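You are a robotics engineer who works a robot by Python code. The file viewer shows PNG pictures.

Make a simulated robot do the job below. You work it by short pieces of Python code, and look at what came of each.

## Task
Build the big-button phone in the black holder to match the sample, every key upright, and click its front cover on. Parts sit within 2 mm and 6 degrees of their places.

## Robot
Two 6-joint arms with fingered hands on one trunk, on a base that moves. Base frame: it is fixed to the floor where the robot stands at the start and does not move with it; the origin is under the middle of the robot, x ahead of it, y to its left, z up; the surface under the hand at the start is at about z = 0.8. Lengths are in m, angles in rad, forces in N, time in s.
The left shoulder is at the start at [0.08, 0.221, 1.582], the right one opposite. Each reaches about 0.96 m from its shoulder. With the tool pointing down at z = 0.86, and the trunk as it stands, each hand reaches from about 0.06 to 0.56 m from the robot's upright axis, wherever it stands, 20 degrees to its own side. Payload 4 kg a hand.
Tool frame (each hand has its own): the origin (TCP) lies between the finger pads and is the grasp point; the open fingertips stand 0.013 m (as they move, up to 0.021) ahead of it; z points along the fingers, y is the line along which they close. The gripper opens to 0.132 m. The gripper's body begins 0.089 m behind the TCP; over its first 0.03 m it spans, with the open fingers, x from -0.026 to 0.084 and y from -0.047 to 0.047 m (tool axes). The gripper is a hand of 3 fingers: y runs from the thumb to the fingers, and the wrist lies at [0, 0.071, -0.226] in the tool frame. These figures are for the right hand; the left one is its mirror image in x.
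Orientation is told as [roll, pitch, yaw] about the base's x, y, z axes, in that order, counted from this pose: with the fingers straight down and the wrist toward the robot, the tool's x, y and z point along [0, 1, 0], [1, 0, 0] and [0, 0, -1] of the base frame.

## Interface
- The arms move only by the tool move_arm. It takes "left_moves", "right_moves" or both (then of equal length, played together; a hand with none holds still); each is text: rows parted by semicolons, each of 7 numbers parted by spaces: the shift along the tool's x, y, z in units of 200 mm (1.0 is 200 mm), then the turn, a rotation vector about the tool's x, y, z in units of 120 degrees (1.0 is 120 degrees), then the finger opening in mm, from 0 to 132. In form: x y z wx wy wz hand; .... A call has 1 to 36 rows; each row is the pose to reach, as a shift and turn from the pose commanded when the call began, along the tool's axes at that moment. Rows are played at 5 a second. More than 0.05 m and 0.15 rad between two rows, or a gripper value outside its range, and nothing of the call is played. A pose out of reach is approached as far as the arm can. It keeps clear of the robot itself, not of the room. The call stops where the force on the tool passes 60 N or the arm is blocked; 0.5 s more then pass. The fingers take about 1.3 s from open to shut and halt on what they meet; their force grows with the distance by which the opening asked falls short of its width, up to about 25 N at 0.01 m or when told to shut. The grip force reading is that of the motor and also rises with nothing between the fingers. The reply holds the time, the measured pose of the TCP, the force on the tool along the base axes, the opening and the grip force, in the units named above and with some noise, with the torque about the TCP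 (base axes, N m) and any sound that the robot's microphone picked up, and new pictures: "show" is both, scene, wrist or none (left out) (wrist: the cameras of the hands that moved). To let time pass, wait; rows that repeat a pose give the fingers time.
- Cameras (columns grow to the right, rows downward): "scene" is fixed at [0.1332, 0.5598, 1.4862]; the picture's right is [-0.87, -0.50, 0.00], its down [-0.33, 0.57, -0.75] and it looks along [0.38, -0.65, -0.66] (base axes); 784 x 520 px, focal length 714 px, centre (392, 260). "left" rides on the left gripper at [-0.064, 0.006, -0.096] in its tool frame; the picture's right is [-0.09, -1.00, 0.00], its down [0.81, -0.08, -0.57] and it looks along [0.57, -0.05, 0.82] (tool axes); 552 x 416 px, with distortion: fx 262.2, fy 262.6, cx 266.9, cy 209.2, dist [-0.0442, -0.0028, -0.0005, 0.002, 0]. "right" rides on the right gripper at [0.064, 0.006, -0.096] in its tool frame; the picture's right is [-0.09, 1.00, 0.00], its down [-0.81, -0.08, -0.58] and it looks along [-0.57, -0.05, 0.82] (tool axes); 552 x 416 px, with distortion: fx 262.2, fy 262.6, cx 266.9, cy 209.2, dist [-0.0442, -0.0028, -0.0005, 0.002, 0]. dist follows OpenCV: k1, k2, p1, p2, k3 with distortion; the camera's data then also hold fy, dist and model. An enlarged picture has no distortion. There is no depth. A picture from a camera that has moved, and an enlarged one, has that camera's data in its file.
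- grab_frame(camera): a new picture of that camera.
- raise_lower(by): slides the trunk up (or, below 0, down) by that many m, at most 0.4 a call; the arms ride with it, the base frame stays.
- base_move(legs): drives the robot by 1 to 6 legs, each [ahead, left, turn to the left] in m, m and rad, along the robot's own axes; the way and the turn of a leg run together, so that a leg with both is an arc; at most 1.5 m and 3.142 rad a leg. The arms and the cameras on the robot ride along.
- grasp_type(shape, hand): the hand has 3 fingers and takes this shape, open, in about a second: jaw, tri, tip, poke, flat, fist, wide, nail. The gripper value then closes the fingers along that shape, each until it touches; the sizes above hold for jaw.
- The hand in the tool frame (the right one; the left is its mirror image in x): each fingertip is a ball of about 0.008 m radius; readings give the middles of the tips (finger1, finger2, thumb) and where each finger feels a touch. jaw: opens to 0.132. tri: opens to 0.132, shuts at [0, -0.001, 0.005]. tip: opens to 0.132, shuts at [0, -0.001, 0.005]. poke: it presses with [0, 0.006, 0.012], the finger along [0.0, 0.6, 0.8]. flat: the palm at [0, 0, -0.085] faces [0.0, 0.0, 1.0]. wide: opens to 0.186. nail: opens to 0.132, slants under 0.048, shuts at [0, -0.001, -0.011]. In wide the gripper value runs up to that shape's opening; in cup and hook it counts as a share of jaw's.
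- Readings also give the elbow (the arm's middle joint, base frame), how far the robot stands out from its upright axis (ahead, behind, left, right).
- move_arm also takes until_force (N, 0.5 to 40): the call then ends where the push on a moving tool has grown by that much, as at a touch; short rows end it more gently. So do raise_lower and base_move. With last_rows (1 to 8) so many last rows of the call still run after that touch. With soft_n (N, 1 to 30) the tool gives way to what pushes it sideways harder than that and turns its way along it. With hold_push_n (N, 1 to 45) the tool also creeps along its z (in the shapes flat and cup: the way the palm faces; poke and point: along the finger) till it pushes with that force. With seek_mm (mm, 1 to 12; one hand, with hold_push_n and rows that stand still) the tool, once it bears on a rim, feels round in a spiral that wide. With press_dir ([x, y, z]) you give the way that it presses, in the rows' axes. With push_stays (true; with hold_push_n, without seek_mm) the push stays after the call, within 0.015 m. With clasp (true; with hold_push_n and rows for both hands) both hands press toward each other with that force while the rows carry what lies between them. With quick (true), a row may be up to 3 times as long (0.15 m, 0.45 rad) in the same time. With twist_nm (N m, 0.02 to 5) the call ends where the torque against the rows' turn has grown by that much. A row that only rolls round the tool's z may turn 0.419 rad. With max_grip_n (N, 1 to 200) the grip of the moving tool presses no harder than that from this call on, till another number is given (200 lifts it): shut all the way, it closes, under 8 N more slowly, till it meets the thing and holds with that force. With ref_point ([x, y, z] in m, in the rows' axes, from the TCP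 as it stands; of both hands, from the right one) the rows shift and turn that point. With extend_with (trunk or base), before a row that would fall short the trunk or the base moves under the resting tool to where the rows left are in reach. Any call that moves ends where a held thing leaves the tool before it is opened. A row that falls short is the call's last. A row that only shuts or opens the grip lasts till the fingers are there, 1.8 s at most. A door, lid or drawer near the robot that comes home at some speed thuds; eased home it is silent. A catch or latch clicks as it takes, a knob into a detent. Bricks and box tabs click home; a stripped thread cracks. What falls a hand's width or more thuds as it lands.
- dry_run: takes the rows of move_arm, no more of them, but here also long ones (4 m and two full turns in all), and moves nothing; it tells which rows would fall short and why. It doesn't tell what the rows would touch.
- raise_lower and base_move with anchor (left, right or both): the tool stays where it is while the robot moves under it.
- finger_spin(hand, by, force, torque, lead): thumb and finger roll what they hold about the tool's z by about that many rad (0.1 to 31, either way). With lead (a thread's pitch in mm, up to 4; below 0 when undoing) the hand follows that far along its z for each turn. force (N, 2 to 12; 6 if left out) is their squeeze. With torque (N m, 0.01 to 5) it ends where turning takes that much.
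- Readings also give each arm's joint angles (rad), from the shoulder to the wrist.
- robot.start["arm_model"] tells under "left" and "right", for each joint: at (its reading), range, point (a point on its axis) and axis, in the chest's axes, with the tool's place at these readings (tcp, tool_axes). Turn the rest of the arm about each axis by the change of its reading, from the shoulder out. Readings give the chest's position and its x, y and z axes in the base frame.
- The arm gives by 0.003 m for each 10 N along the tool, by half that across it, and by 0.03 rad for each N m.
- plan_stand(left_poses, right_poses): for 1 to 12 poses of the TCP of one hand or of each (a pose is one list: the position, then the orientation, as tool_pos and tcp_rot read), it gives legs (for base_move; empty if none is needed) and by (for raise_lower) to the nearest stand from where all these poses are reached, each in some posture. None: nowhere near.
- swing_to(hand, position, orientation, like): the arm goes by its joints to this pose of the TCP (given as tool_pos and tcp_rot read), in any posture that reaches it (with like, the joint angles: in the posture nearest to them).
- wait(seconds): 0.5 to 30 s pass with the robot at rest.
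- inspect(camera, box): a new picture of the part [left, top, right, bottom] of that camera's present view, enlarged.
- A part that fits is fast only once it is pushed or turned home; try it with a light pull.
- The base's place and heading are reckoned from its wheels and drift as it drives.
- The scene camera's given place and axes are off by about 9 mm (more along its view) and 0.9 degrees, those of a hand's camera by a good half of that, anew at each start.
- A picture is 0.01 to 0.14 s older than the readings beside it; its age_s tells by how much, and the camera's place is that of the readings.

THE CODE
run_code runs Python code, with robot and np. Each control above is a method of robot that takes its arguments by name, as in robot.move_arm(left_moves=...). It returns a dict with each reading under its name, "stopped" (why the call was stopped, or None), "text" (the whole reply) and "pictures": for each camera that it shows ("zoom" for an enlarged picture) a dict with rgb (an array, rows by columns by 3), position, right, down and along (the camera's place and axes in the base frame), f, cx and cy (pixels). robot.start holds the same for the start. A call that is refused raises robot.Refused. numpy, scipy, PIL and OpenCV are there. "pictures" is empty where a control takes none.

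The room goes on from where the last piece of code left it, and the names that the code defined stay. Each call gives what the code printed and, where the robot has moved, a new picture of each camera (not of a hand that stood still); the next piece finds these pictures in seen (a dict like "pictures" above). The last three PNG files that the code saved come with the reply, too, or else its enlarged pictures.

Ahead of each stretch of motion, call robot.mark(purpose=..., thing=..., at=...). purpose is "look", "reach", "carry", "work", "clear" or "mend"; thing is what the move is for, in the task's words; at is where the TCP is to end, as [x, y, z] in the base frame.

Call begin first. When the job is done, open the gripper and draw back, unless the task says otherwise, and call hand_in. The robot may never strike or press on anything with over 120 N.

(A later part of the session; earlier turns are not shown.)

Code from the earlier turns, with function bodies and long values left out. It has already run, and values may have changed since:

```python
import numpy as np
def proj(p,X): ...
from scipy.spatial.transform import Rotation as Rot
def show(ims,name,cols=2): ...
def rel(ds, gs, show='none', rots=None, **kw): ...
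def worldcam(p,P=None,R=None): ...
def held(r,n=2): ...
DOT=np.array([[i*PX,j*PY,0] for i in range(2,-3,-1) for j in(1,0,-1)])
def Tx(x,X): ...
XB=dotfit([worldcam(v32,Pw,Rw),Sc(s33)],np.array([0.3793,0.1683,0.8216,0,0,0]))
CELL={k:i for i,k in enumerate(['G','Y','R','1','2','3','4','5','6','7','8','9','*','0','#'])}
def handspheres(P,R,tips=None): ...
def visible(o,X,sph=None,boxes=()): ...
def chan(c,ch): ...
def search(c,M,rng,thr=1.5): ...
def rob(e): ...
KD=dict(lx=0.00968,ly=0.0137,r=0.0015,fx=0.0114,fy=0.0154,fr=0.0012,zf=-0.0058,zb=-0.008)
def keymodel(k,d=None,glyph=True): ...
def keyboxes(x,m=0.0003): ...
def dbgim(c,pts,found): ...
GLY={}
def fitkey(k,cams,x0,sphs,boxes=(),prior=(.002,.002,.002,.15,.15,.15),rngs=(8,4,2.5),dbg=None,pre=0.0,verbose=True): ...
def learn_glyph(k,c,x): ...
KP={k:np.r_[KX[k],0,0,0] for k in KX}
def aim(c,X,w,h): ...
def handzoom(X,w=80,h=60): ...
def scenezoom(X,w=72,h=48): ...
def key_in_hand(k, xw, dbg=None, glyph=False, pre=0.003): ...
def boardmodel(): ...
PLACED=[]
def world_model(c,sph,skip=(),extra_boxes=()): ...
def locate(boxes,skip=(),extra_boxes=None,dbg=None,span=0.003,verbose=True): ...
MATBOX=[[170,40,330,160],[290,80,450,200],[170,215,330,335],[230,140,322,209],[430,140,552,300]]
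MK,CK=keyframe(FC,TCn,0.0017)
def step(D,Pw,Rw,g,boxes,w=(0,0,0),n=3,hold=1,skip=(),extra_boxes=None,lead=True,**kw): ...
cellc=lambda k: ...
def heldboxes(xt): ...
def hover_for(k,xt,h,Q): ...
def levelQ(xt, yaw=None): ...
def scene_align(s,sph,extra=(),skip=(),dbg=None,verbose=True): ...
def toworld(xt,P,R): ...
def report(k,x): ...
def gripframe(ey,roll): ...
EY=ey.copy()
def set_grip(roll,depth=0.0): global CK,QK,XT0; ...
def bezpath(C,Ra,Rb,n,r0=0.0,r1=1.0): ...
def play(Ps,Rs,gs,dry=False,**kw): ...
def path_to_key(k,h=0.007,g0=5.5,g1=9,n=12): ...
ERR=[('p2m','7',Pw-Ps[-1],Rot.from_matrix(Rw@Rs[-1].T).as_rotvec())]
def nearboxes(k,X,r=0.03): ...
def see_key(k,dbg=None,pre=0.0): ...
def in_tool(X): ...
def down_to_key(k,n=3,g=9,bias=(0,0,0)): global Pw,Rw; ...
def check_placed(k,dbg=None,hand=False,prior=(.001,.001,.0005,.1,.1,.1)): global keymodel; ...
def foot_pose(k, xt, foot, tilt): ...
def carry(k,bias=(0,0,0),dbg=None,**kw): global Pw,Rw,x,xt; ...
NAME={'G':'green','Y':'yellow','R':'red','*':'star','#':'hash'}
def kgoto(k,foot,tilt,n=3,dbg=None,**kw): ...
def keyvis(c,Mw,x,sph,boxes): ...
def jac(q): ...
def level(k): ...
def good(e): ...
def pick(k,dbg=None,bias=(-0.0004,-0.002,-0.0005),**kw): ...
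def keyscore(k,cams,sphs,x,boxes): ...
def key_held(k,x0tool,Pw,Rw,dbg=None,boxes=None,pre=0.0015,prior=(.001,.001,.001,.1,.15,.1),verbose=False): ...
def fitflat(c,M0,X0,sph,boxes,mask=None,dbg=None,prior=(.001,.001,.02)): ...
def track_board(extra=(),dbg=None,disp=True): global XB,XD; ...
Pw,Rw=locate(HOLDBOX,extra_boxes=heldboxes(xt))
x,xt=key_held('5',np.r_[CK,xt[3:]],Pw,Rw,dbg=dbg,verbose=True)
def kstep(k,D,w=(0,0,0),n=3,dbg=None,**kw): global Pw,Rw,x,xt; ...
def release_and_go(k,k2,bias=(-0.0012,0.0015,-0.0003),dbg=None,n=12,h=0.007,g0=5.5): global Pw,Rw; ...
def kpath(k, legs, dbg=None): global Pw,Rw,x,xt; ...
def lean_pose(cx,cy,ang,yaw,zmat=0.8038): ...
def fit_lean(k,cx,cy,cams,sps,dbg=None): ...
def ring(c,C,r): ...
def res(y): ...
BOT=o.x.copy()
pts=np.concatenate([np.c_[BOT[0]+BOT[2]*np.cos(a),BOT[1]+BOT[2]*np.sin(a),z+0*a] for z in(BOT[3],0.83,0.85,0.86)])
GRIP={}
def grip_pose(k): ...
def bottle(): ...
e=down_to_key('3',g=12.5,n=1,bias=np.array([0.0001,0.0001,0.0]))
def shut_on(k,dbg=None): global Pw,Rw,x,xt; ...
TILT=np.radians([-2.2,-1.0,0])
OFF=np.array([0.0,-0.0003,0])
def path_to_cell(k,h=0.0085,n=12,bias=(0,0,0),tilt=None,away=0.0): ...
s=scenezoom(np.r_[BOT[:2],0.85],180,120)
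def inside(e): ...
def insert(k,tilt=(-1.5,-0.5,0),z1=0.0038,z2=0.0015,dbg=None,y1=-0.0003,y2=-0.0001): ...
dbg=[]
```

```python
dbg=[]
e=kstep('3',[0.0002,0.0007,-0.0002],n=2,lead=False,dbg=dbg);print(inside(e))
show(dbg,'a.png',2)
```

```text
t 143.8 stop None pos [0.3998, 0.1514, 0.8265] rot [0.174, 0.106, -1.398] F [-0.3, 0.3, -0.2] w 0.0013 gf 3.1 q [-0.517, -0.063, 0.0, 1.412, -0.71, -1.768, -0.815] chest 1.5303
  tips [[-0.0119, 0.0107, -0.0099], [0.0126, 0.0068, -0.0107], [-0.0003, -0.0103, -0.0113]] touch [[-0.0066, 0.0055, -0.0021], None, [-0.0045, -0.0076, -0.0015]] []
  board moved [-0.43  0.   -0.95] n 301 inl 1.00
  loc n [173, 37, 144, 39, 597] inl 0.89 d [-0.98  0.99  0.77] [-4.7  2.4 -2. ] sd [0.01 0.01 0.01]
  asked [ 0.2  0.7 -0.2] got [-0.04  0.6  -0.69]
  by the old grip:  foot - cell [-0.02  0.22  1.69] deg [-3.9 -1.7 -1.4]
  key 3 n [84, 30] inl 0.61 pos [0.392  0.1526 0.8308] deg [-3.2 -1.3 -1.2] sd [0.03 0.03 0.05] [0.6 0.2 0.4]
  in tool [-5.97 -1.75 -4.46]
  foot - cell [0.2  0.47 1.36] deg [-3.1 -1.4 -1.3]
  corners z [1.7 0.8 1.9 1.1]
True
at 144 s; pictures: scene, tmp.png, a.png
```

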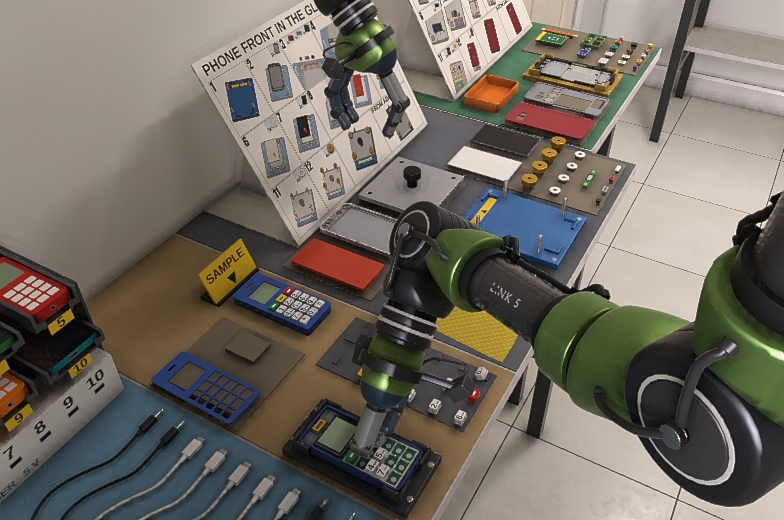

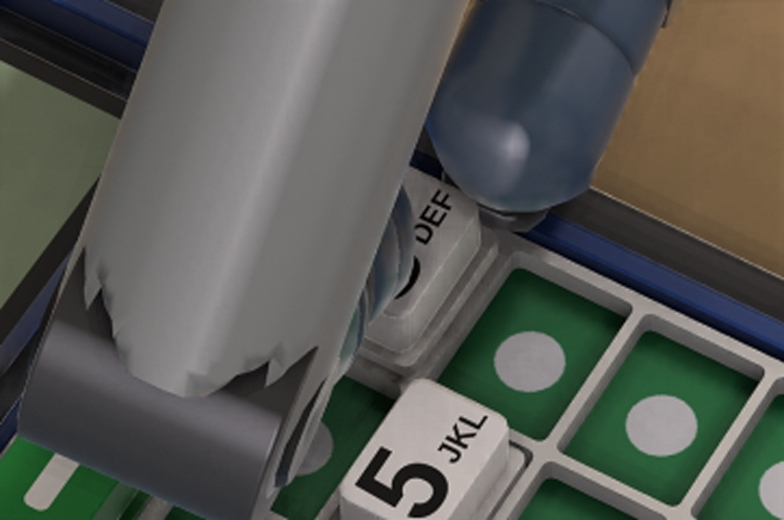

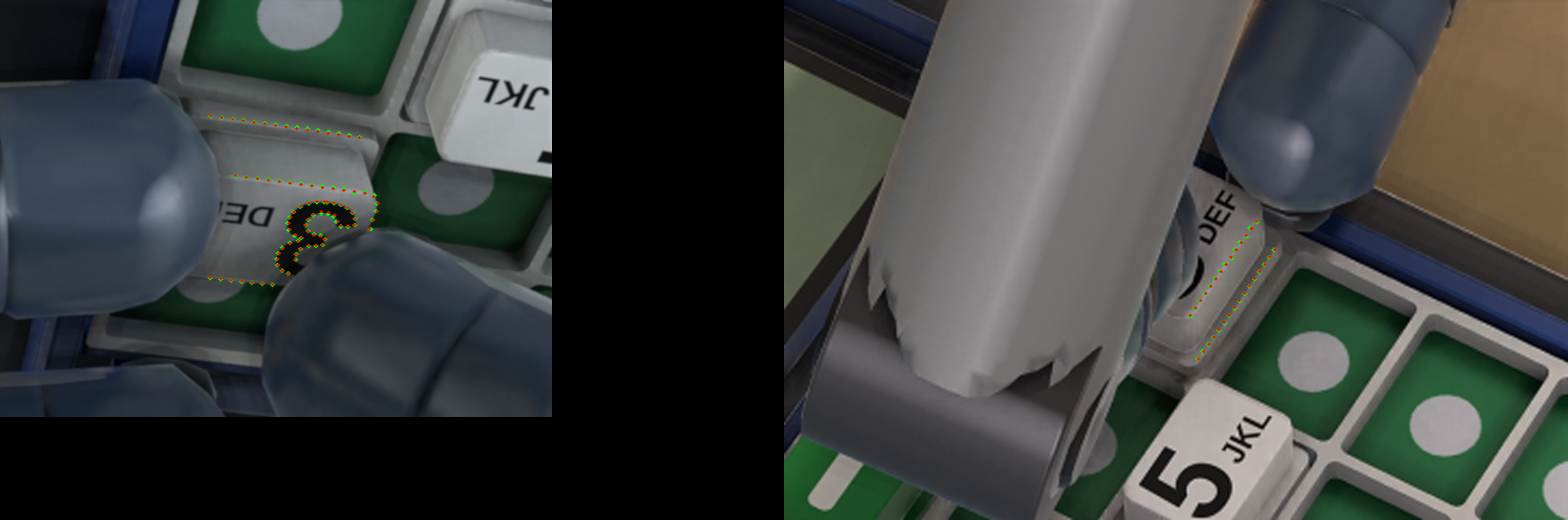

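```python
dbg=[]
print(release_and_go('3','8',dbg=dbg,n=11))
show(dbg,'a.png',2)
```

```text
every row is in reach
t 144.8 stop None pos [0.3999, 0.1513, 0.8265] rot [0.174, 0.106, -1.398] F [1.4, -0.3, -0.8] w 0.0056 gf 0.0 q [-0.517, -0.063, 0.0, 1.412, -0.71, -1.768, -0.815] chest 1.5303
t 147.8 stop None pos [0.4718, 0.0326, 0.8157] rot [0.125, 0.148, -1.416] F [0.1, 0.0, 0.3] w 0.0092 gf 0.1 q [-0.663, 0.394, 0.0, 0.768, -0.634, -1.749, -0.637] chest 1.5311
  board moved [0.05 0.18 0.86] n 451 inl 1.00
  display moved [-0.01  0.02 -0.19] n 88 inl 1.00
  loc n [140, 276, 84, 68] inl 0.83 d [-0.63 -0.75  0.62] [-0.7 -1.1 -4.8] sd [0.02 0.02 0.03]
  err [ 1.9  -0.68 -1.04] [ 6.5 -8.6  4.1]
  placed 5 inl 0.77 top - seat [ 0.09  0.12 -0.1 ] deg [ 0.3 -0.3  0.4]
  placed 3 inl 0.66 top - seat [-0.18  0.19  0.  ] deg [ 0.3 -0.3 -0. ]
  key 8 n [84, 95] inl 0.66 pos [0.4637 0.0319 0.8147] deg [ 0.1 -0.7  0. ] sd [0.01 0.01 0.02] [0.2 0.2 0.1]
  glyph pts 64
True
at 148 s; pictures: scene, left, tmp.png, a.png
```

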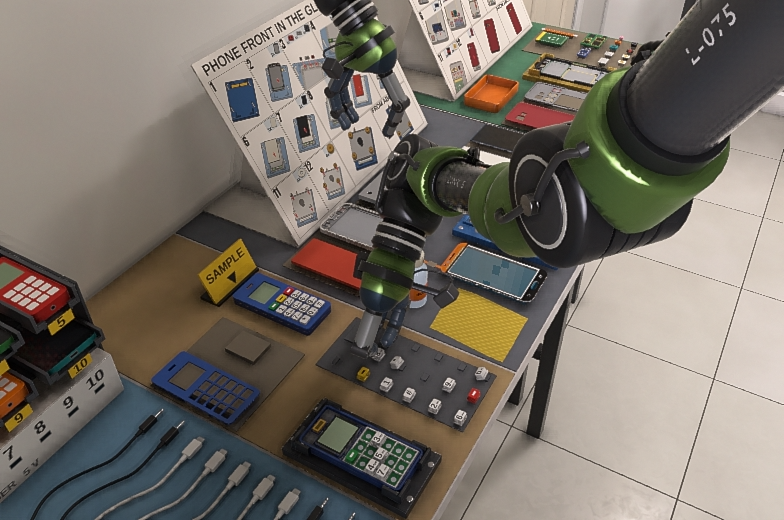

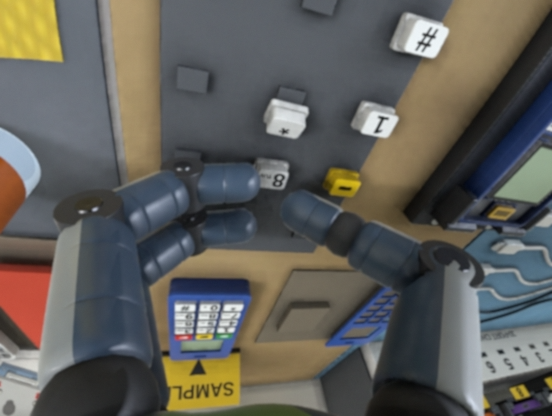

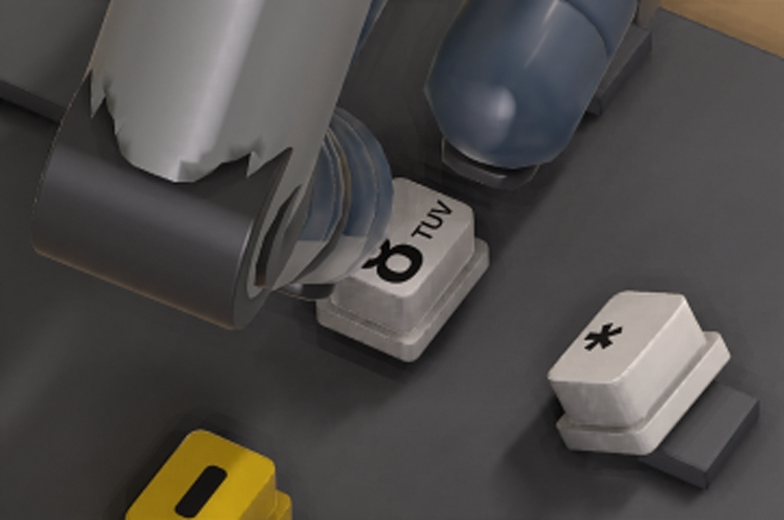

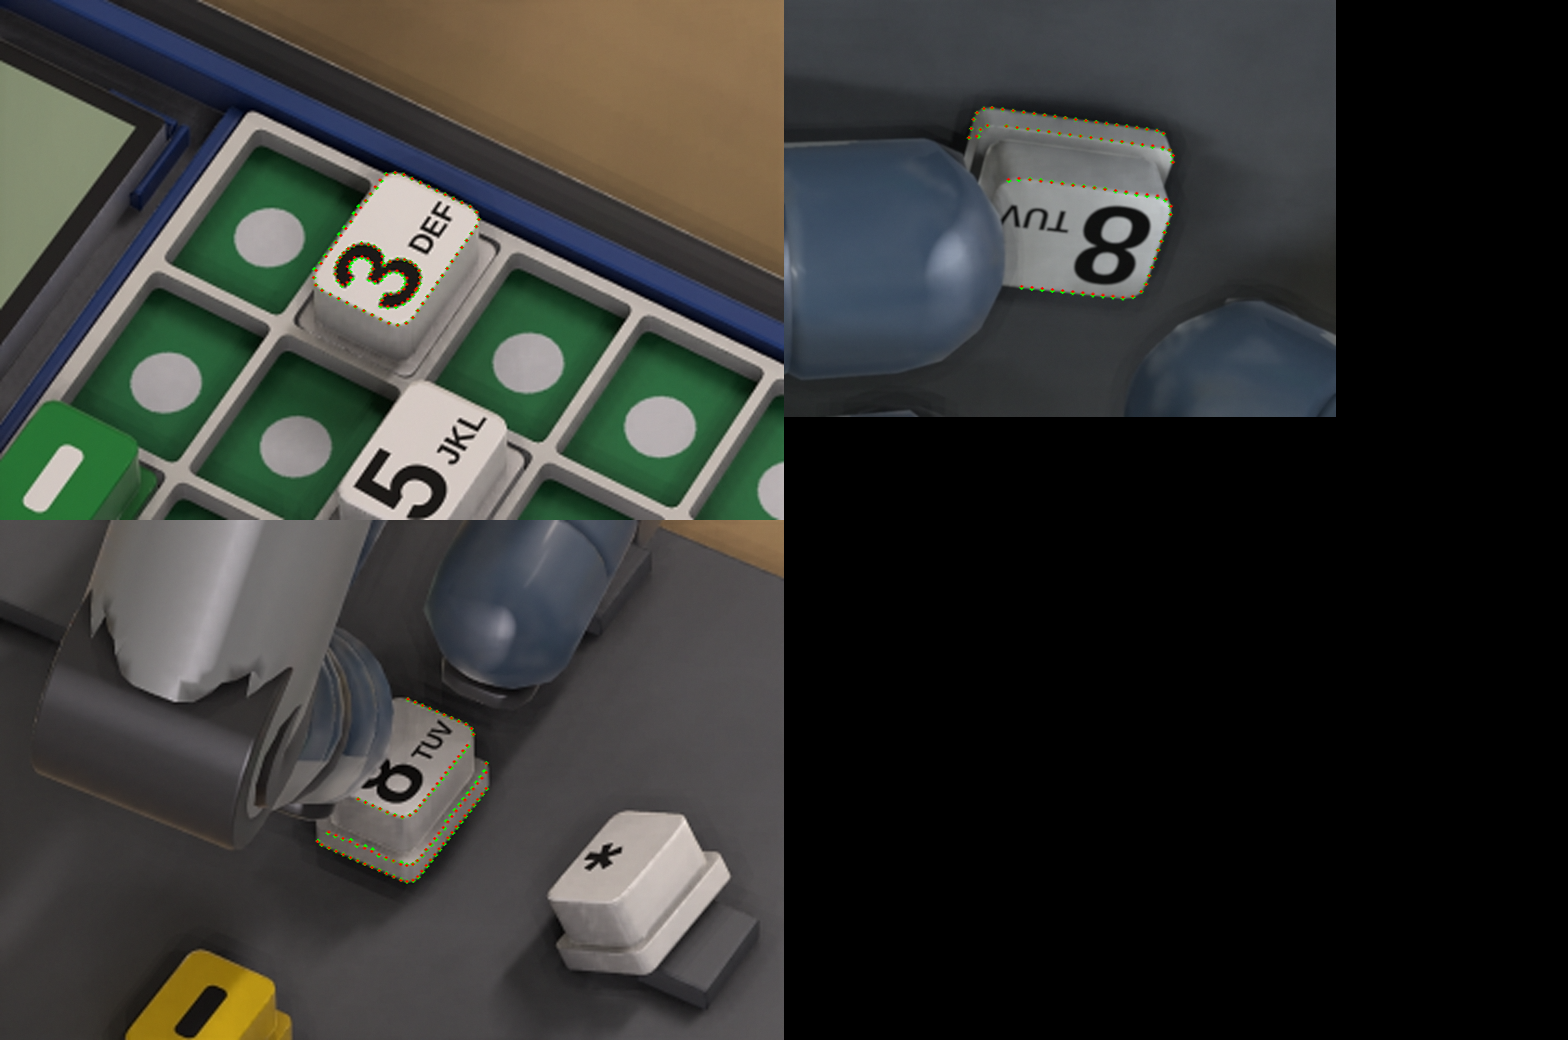

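```python
GLY.pop('*');X=KP['*'];c=worldcam(handzoom(X[:3]-[0,0,.003],92,69),Pw,Rw);s=scenezoom(X[:3]-[0,0,.003],48,32);sp=handspheres(Pw,Rw);dbg=[]
KP['*']=fitkey('*',[c,s],X,sp,(),prior=(.001,.001,.001,.1,.1,.1),dbg=dbg);print(learn_glyph('*',s,KP['*']))
def pick(k,dbg=None,bias=(0.0008,-0.0012,-0.0005),**kw):
    Pg,Q=grip_pose(k);d=Pg-Pw
    e=down_to_key(k,bias=np.array([-0.15*d[0],-0.2*d[1],0.0001]))
    if not good(e):
        e=down_to_key(k,n=1,bias=0.2*e)
        if not good(e):return False
    if not shut_on(k,dbg):return False
    return carry(k,bias=bias,dbg=dbg,**kw)
level('8');print(pick('8',dbg,n=11))
show(dbg,'a.png',2)
```

```text
key * n [117, 120] inl 0.61 pos [0.4395 0.0315 0.813 ] deg [ 1.  28.2 -2.6] sd [0.01 0.01 0.02] [0.1 0.1 0.1]
29
t 148.8 stop None pos [0.471, 0.0318, 0.8103] rot [0.108, 0.146, -1.428] F [-0.1, 0.4, 0.0] w 0.0092 gf 0.1 q [-0.66, 0.41, 0.0, 0.728, -0.627, -1.728, -0.642] chest 1.5311
  tips [[-0.0123, 0.0119, -0.0113], [0.0121, 0.0127, -0.0106], [-0.0008, -0.0136, -0.0121]] touch None []
  loc n [147, 255, 168, 83] inl 0.72 d [-0.88 -0.45  0.71] [-1.6 -6.4 -5.5] sd [0.02 0.02 0.03]
  asked [-0.62 -0.64 -5.56] [-6.5  8.6 -3.8] got [-1.04 -0.49 -5.31] [ -5.2  11.  -10.2]
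  hand - grip pose [-0.31  0.31  0.35] [ 0.1  0.1 -0.4]
t 149.8 stop None pos [0.4708, 0.0319, 0.8102] rot [0.108, 0.146, -1.428] F [0.0, 0.5, 0.5] w 0.0018 gf 2.9 q [-0.66, 0.408, 0.0, 0.73, -0.627, -1.728, -0.642] chest 1.5311
  tips [[-0.0108, 0.0096, -0.01], [0.0124, 0.0064, -0.0112], [0.0005, -0.0092, -0.0117]] touch [[-0.0075, 0.0053, -0.0025], None, [-0.0054, -0.0079, -0.0027]] []
  loc n [149, 255, 38, 84] inl 0.72 d [-1.02 -0.51  0.52] [-1.2 -6.4 -5.9] sd [0.02 0.03 0.05]
  key 8 n [79, 79] inl 0.74 pos [0.4639 0.0319 0.8148] deg [ 1.7 -0.9  1.1] sd [0.02 0.01 0.02] [0.4 0.1 0.2]
  in tool [-5.27 -1.88 -4.46]
  held True ok True
every row is in reach
t 153.1 stop None pos [0.3715, 0.1667, 0.832] rot [0.106, 0.109, -1.423] F [0.1, 0.5, -0.1] w 0.0008 gf 2.8 q [-0.494, -0.127, 0.0, 1.501, -0.698, -1.798, -0.904] chest 1.5302
  held True [[-0.0071, 0.0047, -0.0031], None, [-0.0054, -0.0079, -0.0009]]
  loc n [115, 142, 240, 59, 138] inl 0.93 d [-0.6   1.01  1.71] [-6.6  2.8 -3.2] sd [0.02 0.01 0.03]
  err [-1.65  0.53  0.27] [-0.5  5.8 -0.6]
  key 8 n [79, 64] inl 0.71 pos [0.3651 0.1683 0.8374] deg [-2.5 -0.1  0.5] sd [0.02 0.01 0.02] [0.4 0.2 0.2]
  in tool [-5.24 -1.81 -4.07]
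  foot - cell [-0.87 -0.93  7.93] deg [-2.4 -0.2  0.4]
True
at 153 s; pictures: scene, left, tmp.png, a.png
```

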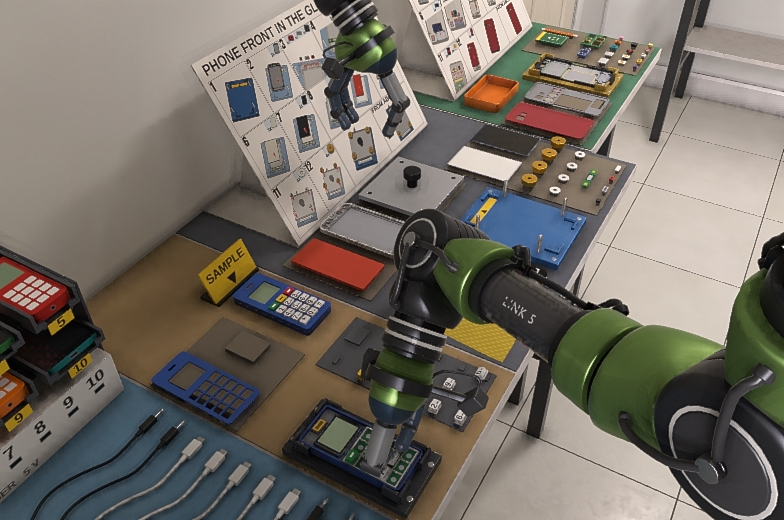

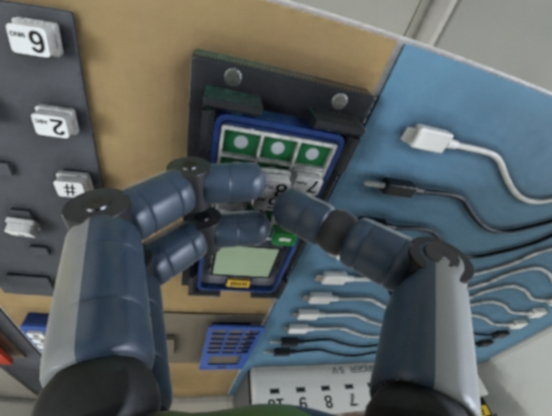

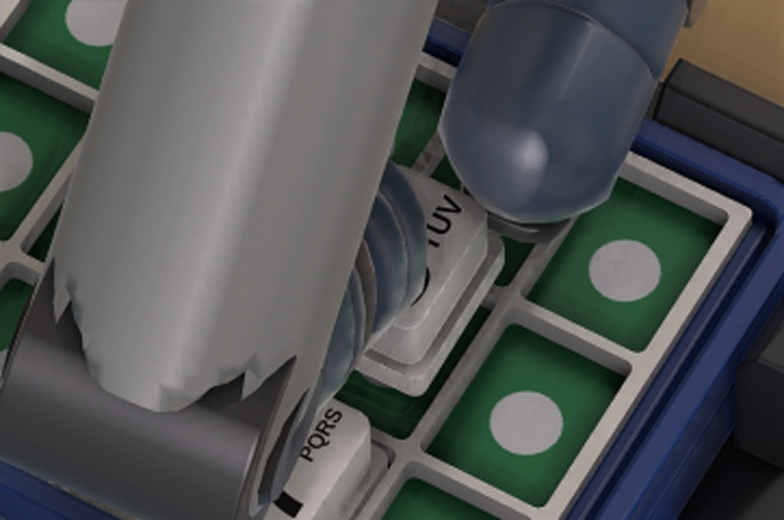

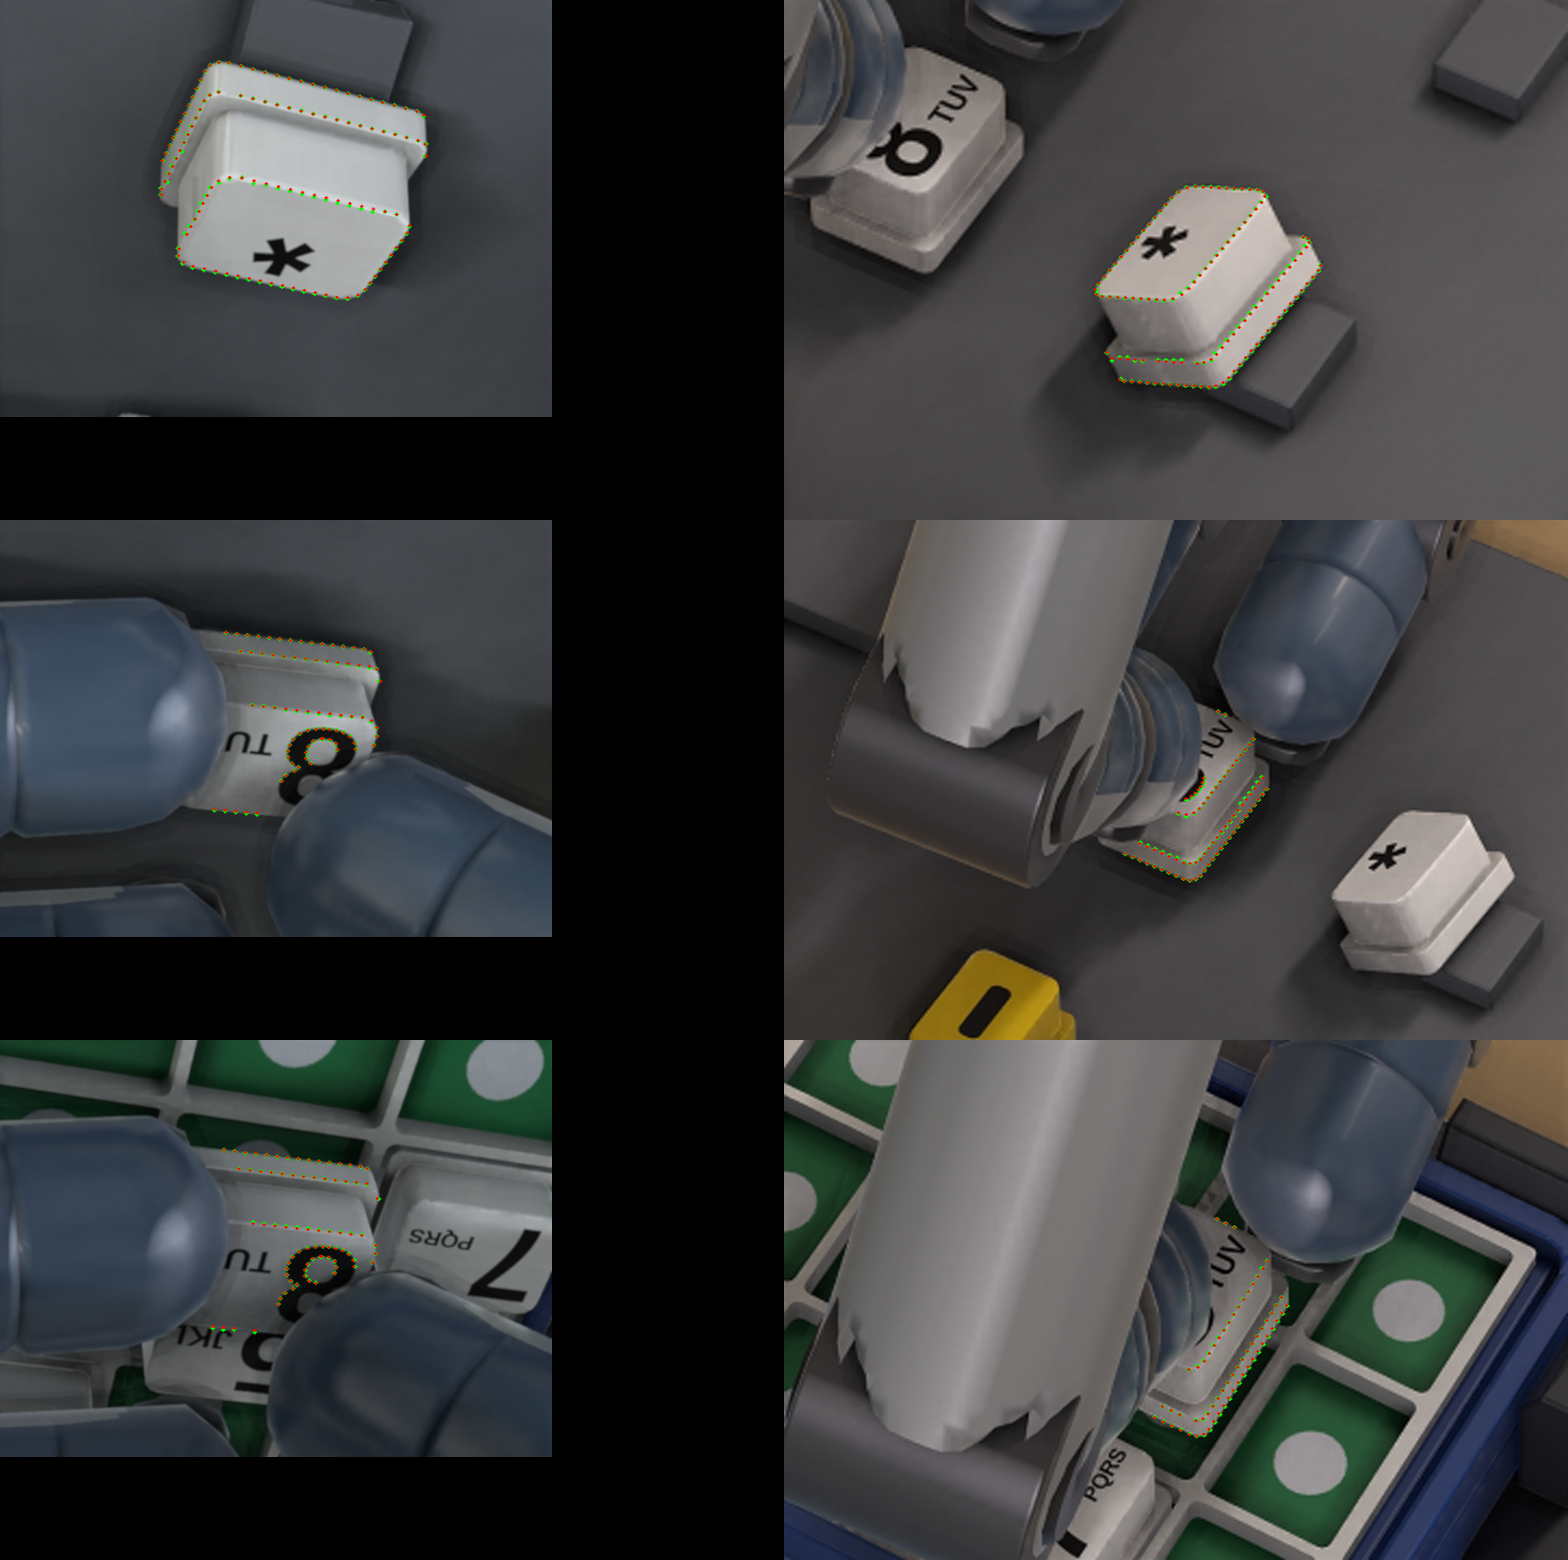

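```python
def insert(k,tilt=(-2.0,-0.5,0),z1=0.0038,z2=0.0016,dbg=None,first=True):
    e=Tx(x,[0,0,KD['zb']])-Tx(XB,DOT[CELL[k]])
    def turn(lim):
        w=(Rot.from_rotvec(np.radians(tilt))*Rot.from_rotvec(XB[3:])*Rot.from_rotvec(x[3:]).inv()).as_rotvec()
        return np.where(np.abs(w)>np.radians(lim),w,0)
    if first:
        e=kstep(k,np.array([0.15*e[0],-0.0003+0.15*e[1],z1])-e,turn([1.5,1.0,0.7]))
        if inside(e):return True
    if e[2]<0.0027 or np.abs(e[:2]).max()>0.0016:return False
    w=turn([3,2.5,1.3]);D=np.array([0.15*e[0],-0.0003+0.15*e[1],z2])-e
    e=kpath(k,[(D*[1,1,0.25],w),(D*[1,1,0.8],w),(D+[0,0.0002,0],w),(D+[0,0.0006,-0.0001],w)],dbg);return inside(e)
dbg=[];print(insert('8',dbg=dbg))
if dbg:show(dbg,'a.png',2)
```

```text
t 154.1 stop None pos [0.3739, 0.1675, 0.8286] rot [0.104, 0.109, -1.423] F [0.0, 0.2, -0.7] w 0.0008 gf 2.9 q [-0.492, -0.122, 0.0, 1.485, -0.698, -1.789, -0.901] chest 1.5302
  tips [[-0.0108, 0.0096, -0.01], [0.0124, 0.0064, -0.0112], [0.0, -0.0093, -0.011]] touch [[-0.0072, 0.0052, -0.0026], None, [-0.005, -0.0075, -0.001]] []
  board moved [-0.05 -0.   -0.09] n 156 inl 1.00
  loc n [104, 155, 197, 50, 126] inl 0.92 d [-1.86  0.35  1.89] [-6.   0.9 -3.6] sd [0.02 0.01 0.03]
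  asked [ 0.74  0.49 -4.13] got [ 1.15  0.15 -3.22]
  by the old grip:  foot - cell [ 0.33 -0.79  4.71] deg [-2.4 -0.2  0.4]
  key 8 n [81, 62] inl 0.79 pos [0.366  0.1684 0.8346] deg [ 0.3 -0.8  1.9] sd [0.02 0.01 0.03] [0.3 0.1 0.2]
  in tool [-5.5  -1.81 -4.48]
  foot - cell [ 0.13 -0.48  5.08] deg [ 0.4 -0.9  1.7]
  corners z [5.  5.  5.1 5.2]
t 155.2 stop None pos [0.3729, 0.1672, 0.8259] rot [0.109, 0.102, -1.448] F [0.1, 0.7, -0.2] w 0.0008 gf 3.0 q [-0.49, -0.129, 0.0, 1.484, -0.702, -1.758, -0.909] chest 1.5302
  tips [[-0.0108, 0.0096, -0.01], [0.0124, 0.0064, -0.0112], [-0.0003, -0.0103, -0.0115]] touch [[-0.0071, 0.0049, -0.0024], None, [-0.0041, -0.0081, -0.0012]] []
  board moved [-0.26 -0.59 -0.01] n 139 inl 1.00
  loc n [83, 187, 157, 41, 101] inl 0.87 d [-1.25  0.76  0.26] [-5.3  2.2 -3.8] sd [0.02 0.01 0.03]
  asked [-0.13  0.53 -3.58] got [-0.39  0.11 -4.33]
  by the old grip:  foot - cell [0.04 0.35 0.71] deg [ 0.1 -1.2  0.3]
  key 8 n [61, 20] inl 0.81 pos [0.3659 0.1688 0.8297] deg [-3.2 -2.4 -1.4] sd [0.03 0.02 0.04] [0.5 0.3 0.4]
  in tool [-5.19 -1.85 -4.01]
  foot - cell [0.55 0.02 0.3 ] deg [-3.2 -2.5 -1.5]
  corners z [ 0.5 -0.4  1.   0.1]
True
at 155 s; pictures: scene, left, tmp.png, a.png
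```

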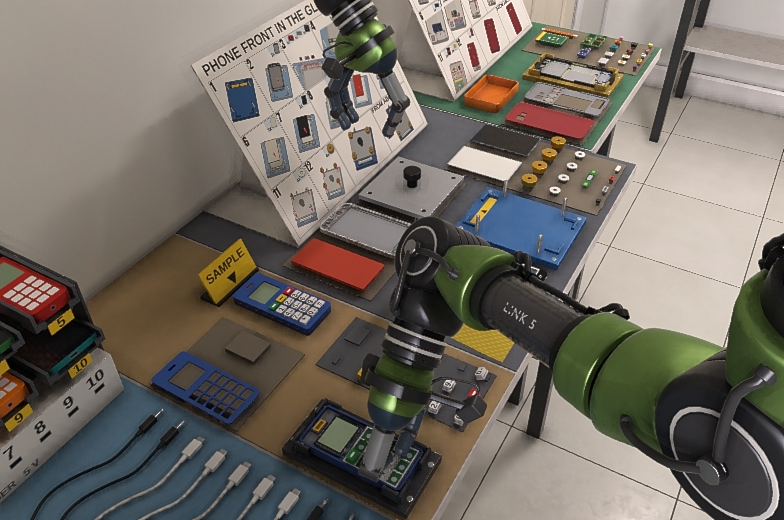

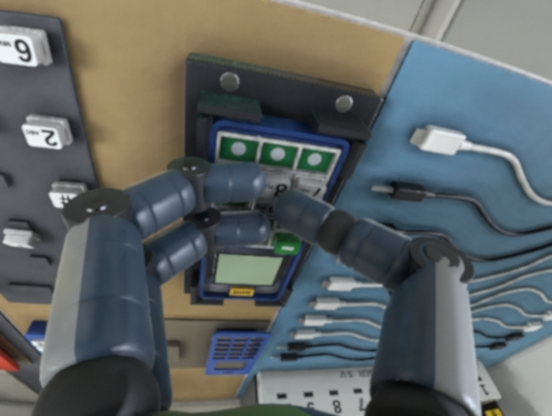

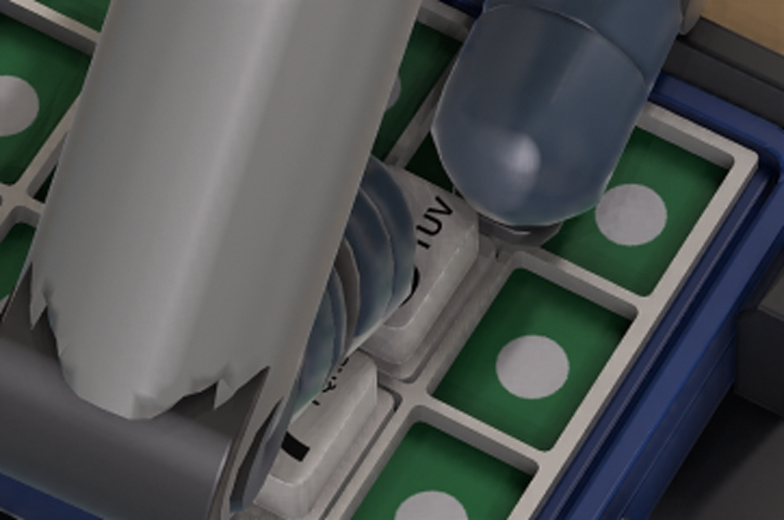

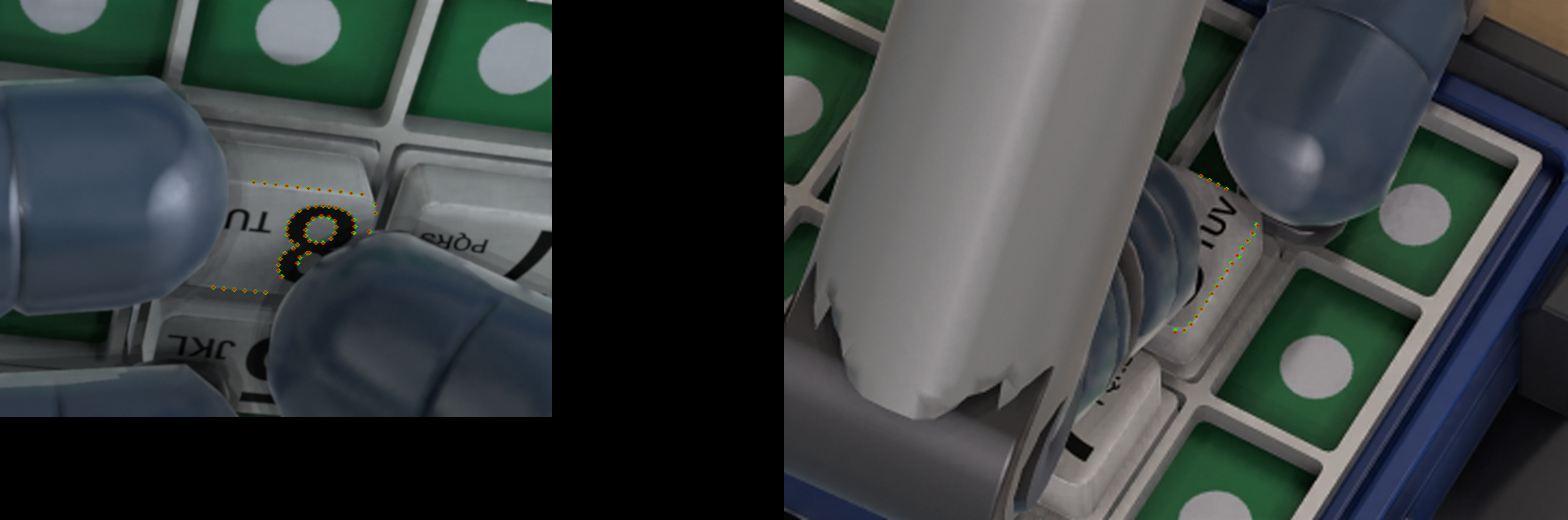

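```python
PED=[(0.3296+0.03355*i,-0.0057+0.03755*j) for i in range(5) for j in range(3)]
def fingerballs(P,R,yf=0.0127,yt=-0.0137):
    L=[]
    for sx in(-0.012,0.012):
        for t in np.linspace(0,1,6):L.append((np.array([sx,yf,-0.0105])*(1-t)+np.array([sx,yf+0.0215,-0.0155])*t,0.008+0.001*t))
    for t in np.linspace(0,1,6):L.append((np.array([0,yt,-0.0115])*(1-t)+np.array([0,yt-0.018,-0.022])*t,0.008+0.001*t))
    return np.array([P+R@c for c,r in L]),np.array([r for c,r in L])
def boxdist(C,X,lo,hi):
    a=(C-X[:3])@Rot.from_rotvec(X[3:]).as_matrix();return np.linalg.norm(np.maximum(0,np.maximum(lo-a,a-hi)),axis=1)
def clearance(P,R,skip=(),**kw):
    C,r=fingerballs(P,R,**kw);out={}
    grp=lambda d:tuple(round(float(v)*1e3,1) for v in(d[:6].min(),d[6:12].min(),d[12:].min()))
    if P[1]<0.11:
        out['mat']=grp(C[:,2]-r-0.8038)
        out['ped']=grp(np.min([boxdist(C,np.array([a,b,0.8068,0,0,0]),np.array([-.004,-.0057,-.003]),np.array([.004,.0057,0]))-r for a,b in PED],0))
    else:out['ribs']=grp(C[:,2]-r-0.8243)
    for k,X in KP.items():
        if k in skip:continue
        d=np.min([boxdist(C,*b)-r for b in keyboxes(X,0)],0)
        if d.min()<0.003:out[k]=grp(d)
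    return out
def lean_grip(k,rho,dx):
    M=Rot.from_rotvec(KP[k][3:]).as_matrix();GRIP[k]=dict(Q=M@gripframe(EY,np.radians(rho)).T,d=M[:,0]*dx+M[:,2]*0.0002)
    return grip_pose(k)
print('standard',clearance(*grip_pose('9'),yf=0.0104,yt=-0.0106))
for rho in(16,20,24,28):
    for dx in(0,-0.001):
        P_,Q_=lean_grip('*',rho,dx);print(rho,dx,clearance(P_,Q_),'shut',clearance(P_,Q_,yf=0.0104,yt=-0.0106)['*'])
```

```text
standard {'mat': (6.3, 9.1, 11.7), 'ped': (4.0, 8.8, 8.8), '9': (0.1, 8.0, 0.8)}
16 0 {'mat': (5.6, 1.1, 9.3), 'ped': (3.0, -1.9, 11.1), '*': (1.9, 9.1, 2.6)} shut (-0.2, 8.3, 1.6)
16 -0.001 {'mat': (6.1, 1.5, 9.8), 'ped': (3.3, -1.5, 10.9), '*': (2.0, 8.4, 2.6)} shut (-0.0, 7.5, 1.6)
20 0 {'mat': (5.6, 2.6, 9.7), 'ped': (2.8, -0.3, 11.0), '*': (1.8, 9.2, 2.7)} shut (-0.3, 8.4, 1.7)
20 -0.001 {'mat': (6.0, 3.1, 10.2), 'ped': (3.2, 0.2, 10.9), '*': (1.9, 8.6, 2.7)} shut (-0.1, 7.7, 1.7)
24 0 {'mat': (5.3, 4.1, 10.2), 'ped': (2.7, 1.3, 10.9), '*': (1.7, 9.4, 2.7)} shut (-0.3, 8.5, 1.8)
24 -0.001 {'mat': (5.8, 4.6, 10.6), 'ped': (3.1, 1.8, 10.8), '*': (1.9, 8.8, 2.7)} shut (-0.1, 7.9, 1.8)
28 0 {'mat': (5.1, 5.5, 10.5), 'ped': (2.5, 2.9, 10.8), '*': (1.7, 9.5, 2.7)} shut (-0.4, 8.7, 1.8)
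28 -0.001 {'mat': (5.6, 6.0, 11.0), 'ped': (3.0, 3.4, 10.8), '*': (1.9, 9.0, 2.7)} shut (-0.1, 8.2, 1.8)
at 155 s; pictures: none, as the robot has not moved
```

```python
lean_grip('*',24,-0.001)
def see_key(k,dbg=None,pre=0.0):
    X=KP[k];c=handzoom(X[:3]-[0,0,.003],92,69);c=worldcam(c,Pw,Rw);sp=handspheres(Pw,Rw)
    s=scenezoom(X[:3]-[0,0,.004],60,40)
    y=fitkey(k,[c,s],X,sp,nearboxes(k,X),prior=(.001,.001,.0003,.03,.03,.1),dbg=dbg,pre=pre)
    if k not in GLY:print('  glyph pts',learn_glyph(k,c,y))
    return y
def release_and_go(k,k2,bias=(-0.0012,0.0013,-0.0001),dbg=None,n=12,h=0.007,g0=5.5,up=0.0):
    global Pw,Rw
    Pg,Q=grip_pose(k2);Ph=Pg+[0,0,h]+bias;dy=Ph[1]-Pw[1];P0=Pw+[0,0,up]
    C=[P0,P0+[0,0,0.022],P0+[0,-0.005,0.026],np.r_[Ph[:2]-[0,0.1*dy],0.85],Ph+[0,0,0.016],Ph]
    Ps,Rs=bezpath(C,Rw,Q,n,0.2,0.85);gs=[g0 if i<3 else 9 for i in range(n)];Ps+=[Ph];Rs+=[Q];gs+=[9]
    if not play(Ps,Rs,gs,dry=True):return False
    robot.mark(purpose='clear',thing='key '+NAME.get(k,k),at=[float(v) for v in P0])
    if up:play([P0,P0],[Rw,Rw],[0,g0]);Pw=P0
    else:play([Pw],[Rw],[g0])
    robot.mark(purpose='reach',thing='key '+NAME.get(k2,k2),at=[float(v) for v in Pg]);play(Ps,Rs,gs)
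    KP[k]=np.r_[cellc(k),XB[3:]];PLACED.append(k);Pw,Rw=Ps[-1],Rs[-1]
    track_board();Pw,Rw=locate(MATBOX)
    ERR.append(('p2m',k2,Pw-Ps[-1],Rot.from_matrix(Rw@Rs[-1].T).as_rotvec()));print('  err',(ERR[-1][2]*1e3).round(2),(ERR[-1][3]*1e3).round(1))
    flat=True
    for kk in PLACED:
        if kk==k or np.linalg.norm(cellc(kk)-cellc(k))<0.023:
            y=check_placed(kk,dbg if kk==k else None);KP[kk]=np.r_[y[:2],cellc(kk)[2],XB[3:5],y[5]]
            flat&=abs(y[2]-cellc(kk)[2])<0.0005 and np.abs(y[3:5]).max()<0.05 and np.abs(y[:2]-cellc(kk)[:2]).max()<0.0007
    KP[k2]=see_key(k2,dbg);return flat
dbg=[]
print(release_and_go('8','*',dbg=dbg,n=11,h=0.008,up=0.0008))
if dbg:show(dbg,'a.png',2)
```

```text
every row is in reach
t 156.5 stop None pos [0.3742, 0.1672, 0.8261] rot [0.109, 0.102, -1.448] F [0.0, -0.2, 0.3] w 0.0053 gf 0.1 q [-0.49, -0.131, 0.0, 1.485, -0.702, -1.759, -0.913] chest 1.5302
t 159.2 stop None pos [0.4448, 0.0315, 0.8141] rot [-0.057, 0.18, -1.498] F [-0.7, -0.1, 0.4] w 0.0088 gf 0.1 q [-0.66, 0.429, 0.0, 0.705, -0.59, -1.794, -0.784] chest 1.5294
  board moved [ 0.07  0.27 -0.69] n 398 inl 1.00
  display moved [-0.25 -0.11  0.69] n 88 inl 1.00
  loc n [210, 105, 174] inl 0.78 d [-0.77 -0.05  0.88] [ 2.3 -0.8 -1.3] sd [0.02 0.02 0.05]
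  err [ 1.25 -0.31 -1.72] [12.3  3.6  1.9]
  placed 4 inl 0.88 top - seat [ 0.18  0.19 -0.03] deg [ 0.   0.  -0.1]
  placed 7 inl 0.86 top - seat [ 0.1   0.07 -0.14] deg [0.2 0.3 0.2]
  placed 5 inl 0.72 top - seat [ 0.07  0.14 -0.11] deg [ 0.3 -0.4  0.7]
  placed 8 inl 0.77 top - seat [-0.27  0.06 -0.22] deg [0.3 0.4 0.2]
  key * n [105, 110] inl 0.67 pos [0.4396 0.0315 0.813 ] deg [ 0.8 28.5 -3. ] sd [0.01 0.01 0.02] [0.2 0.1 0.2]
True
at 159 s; pictures: scene, left, tmp.png, a.png
```

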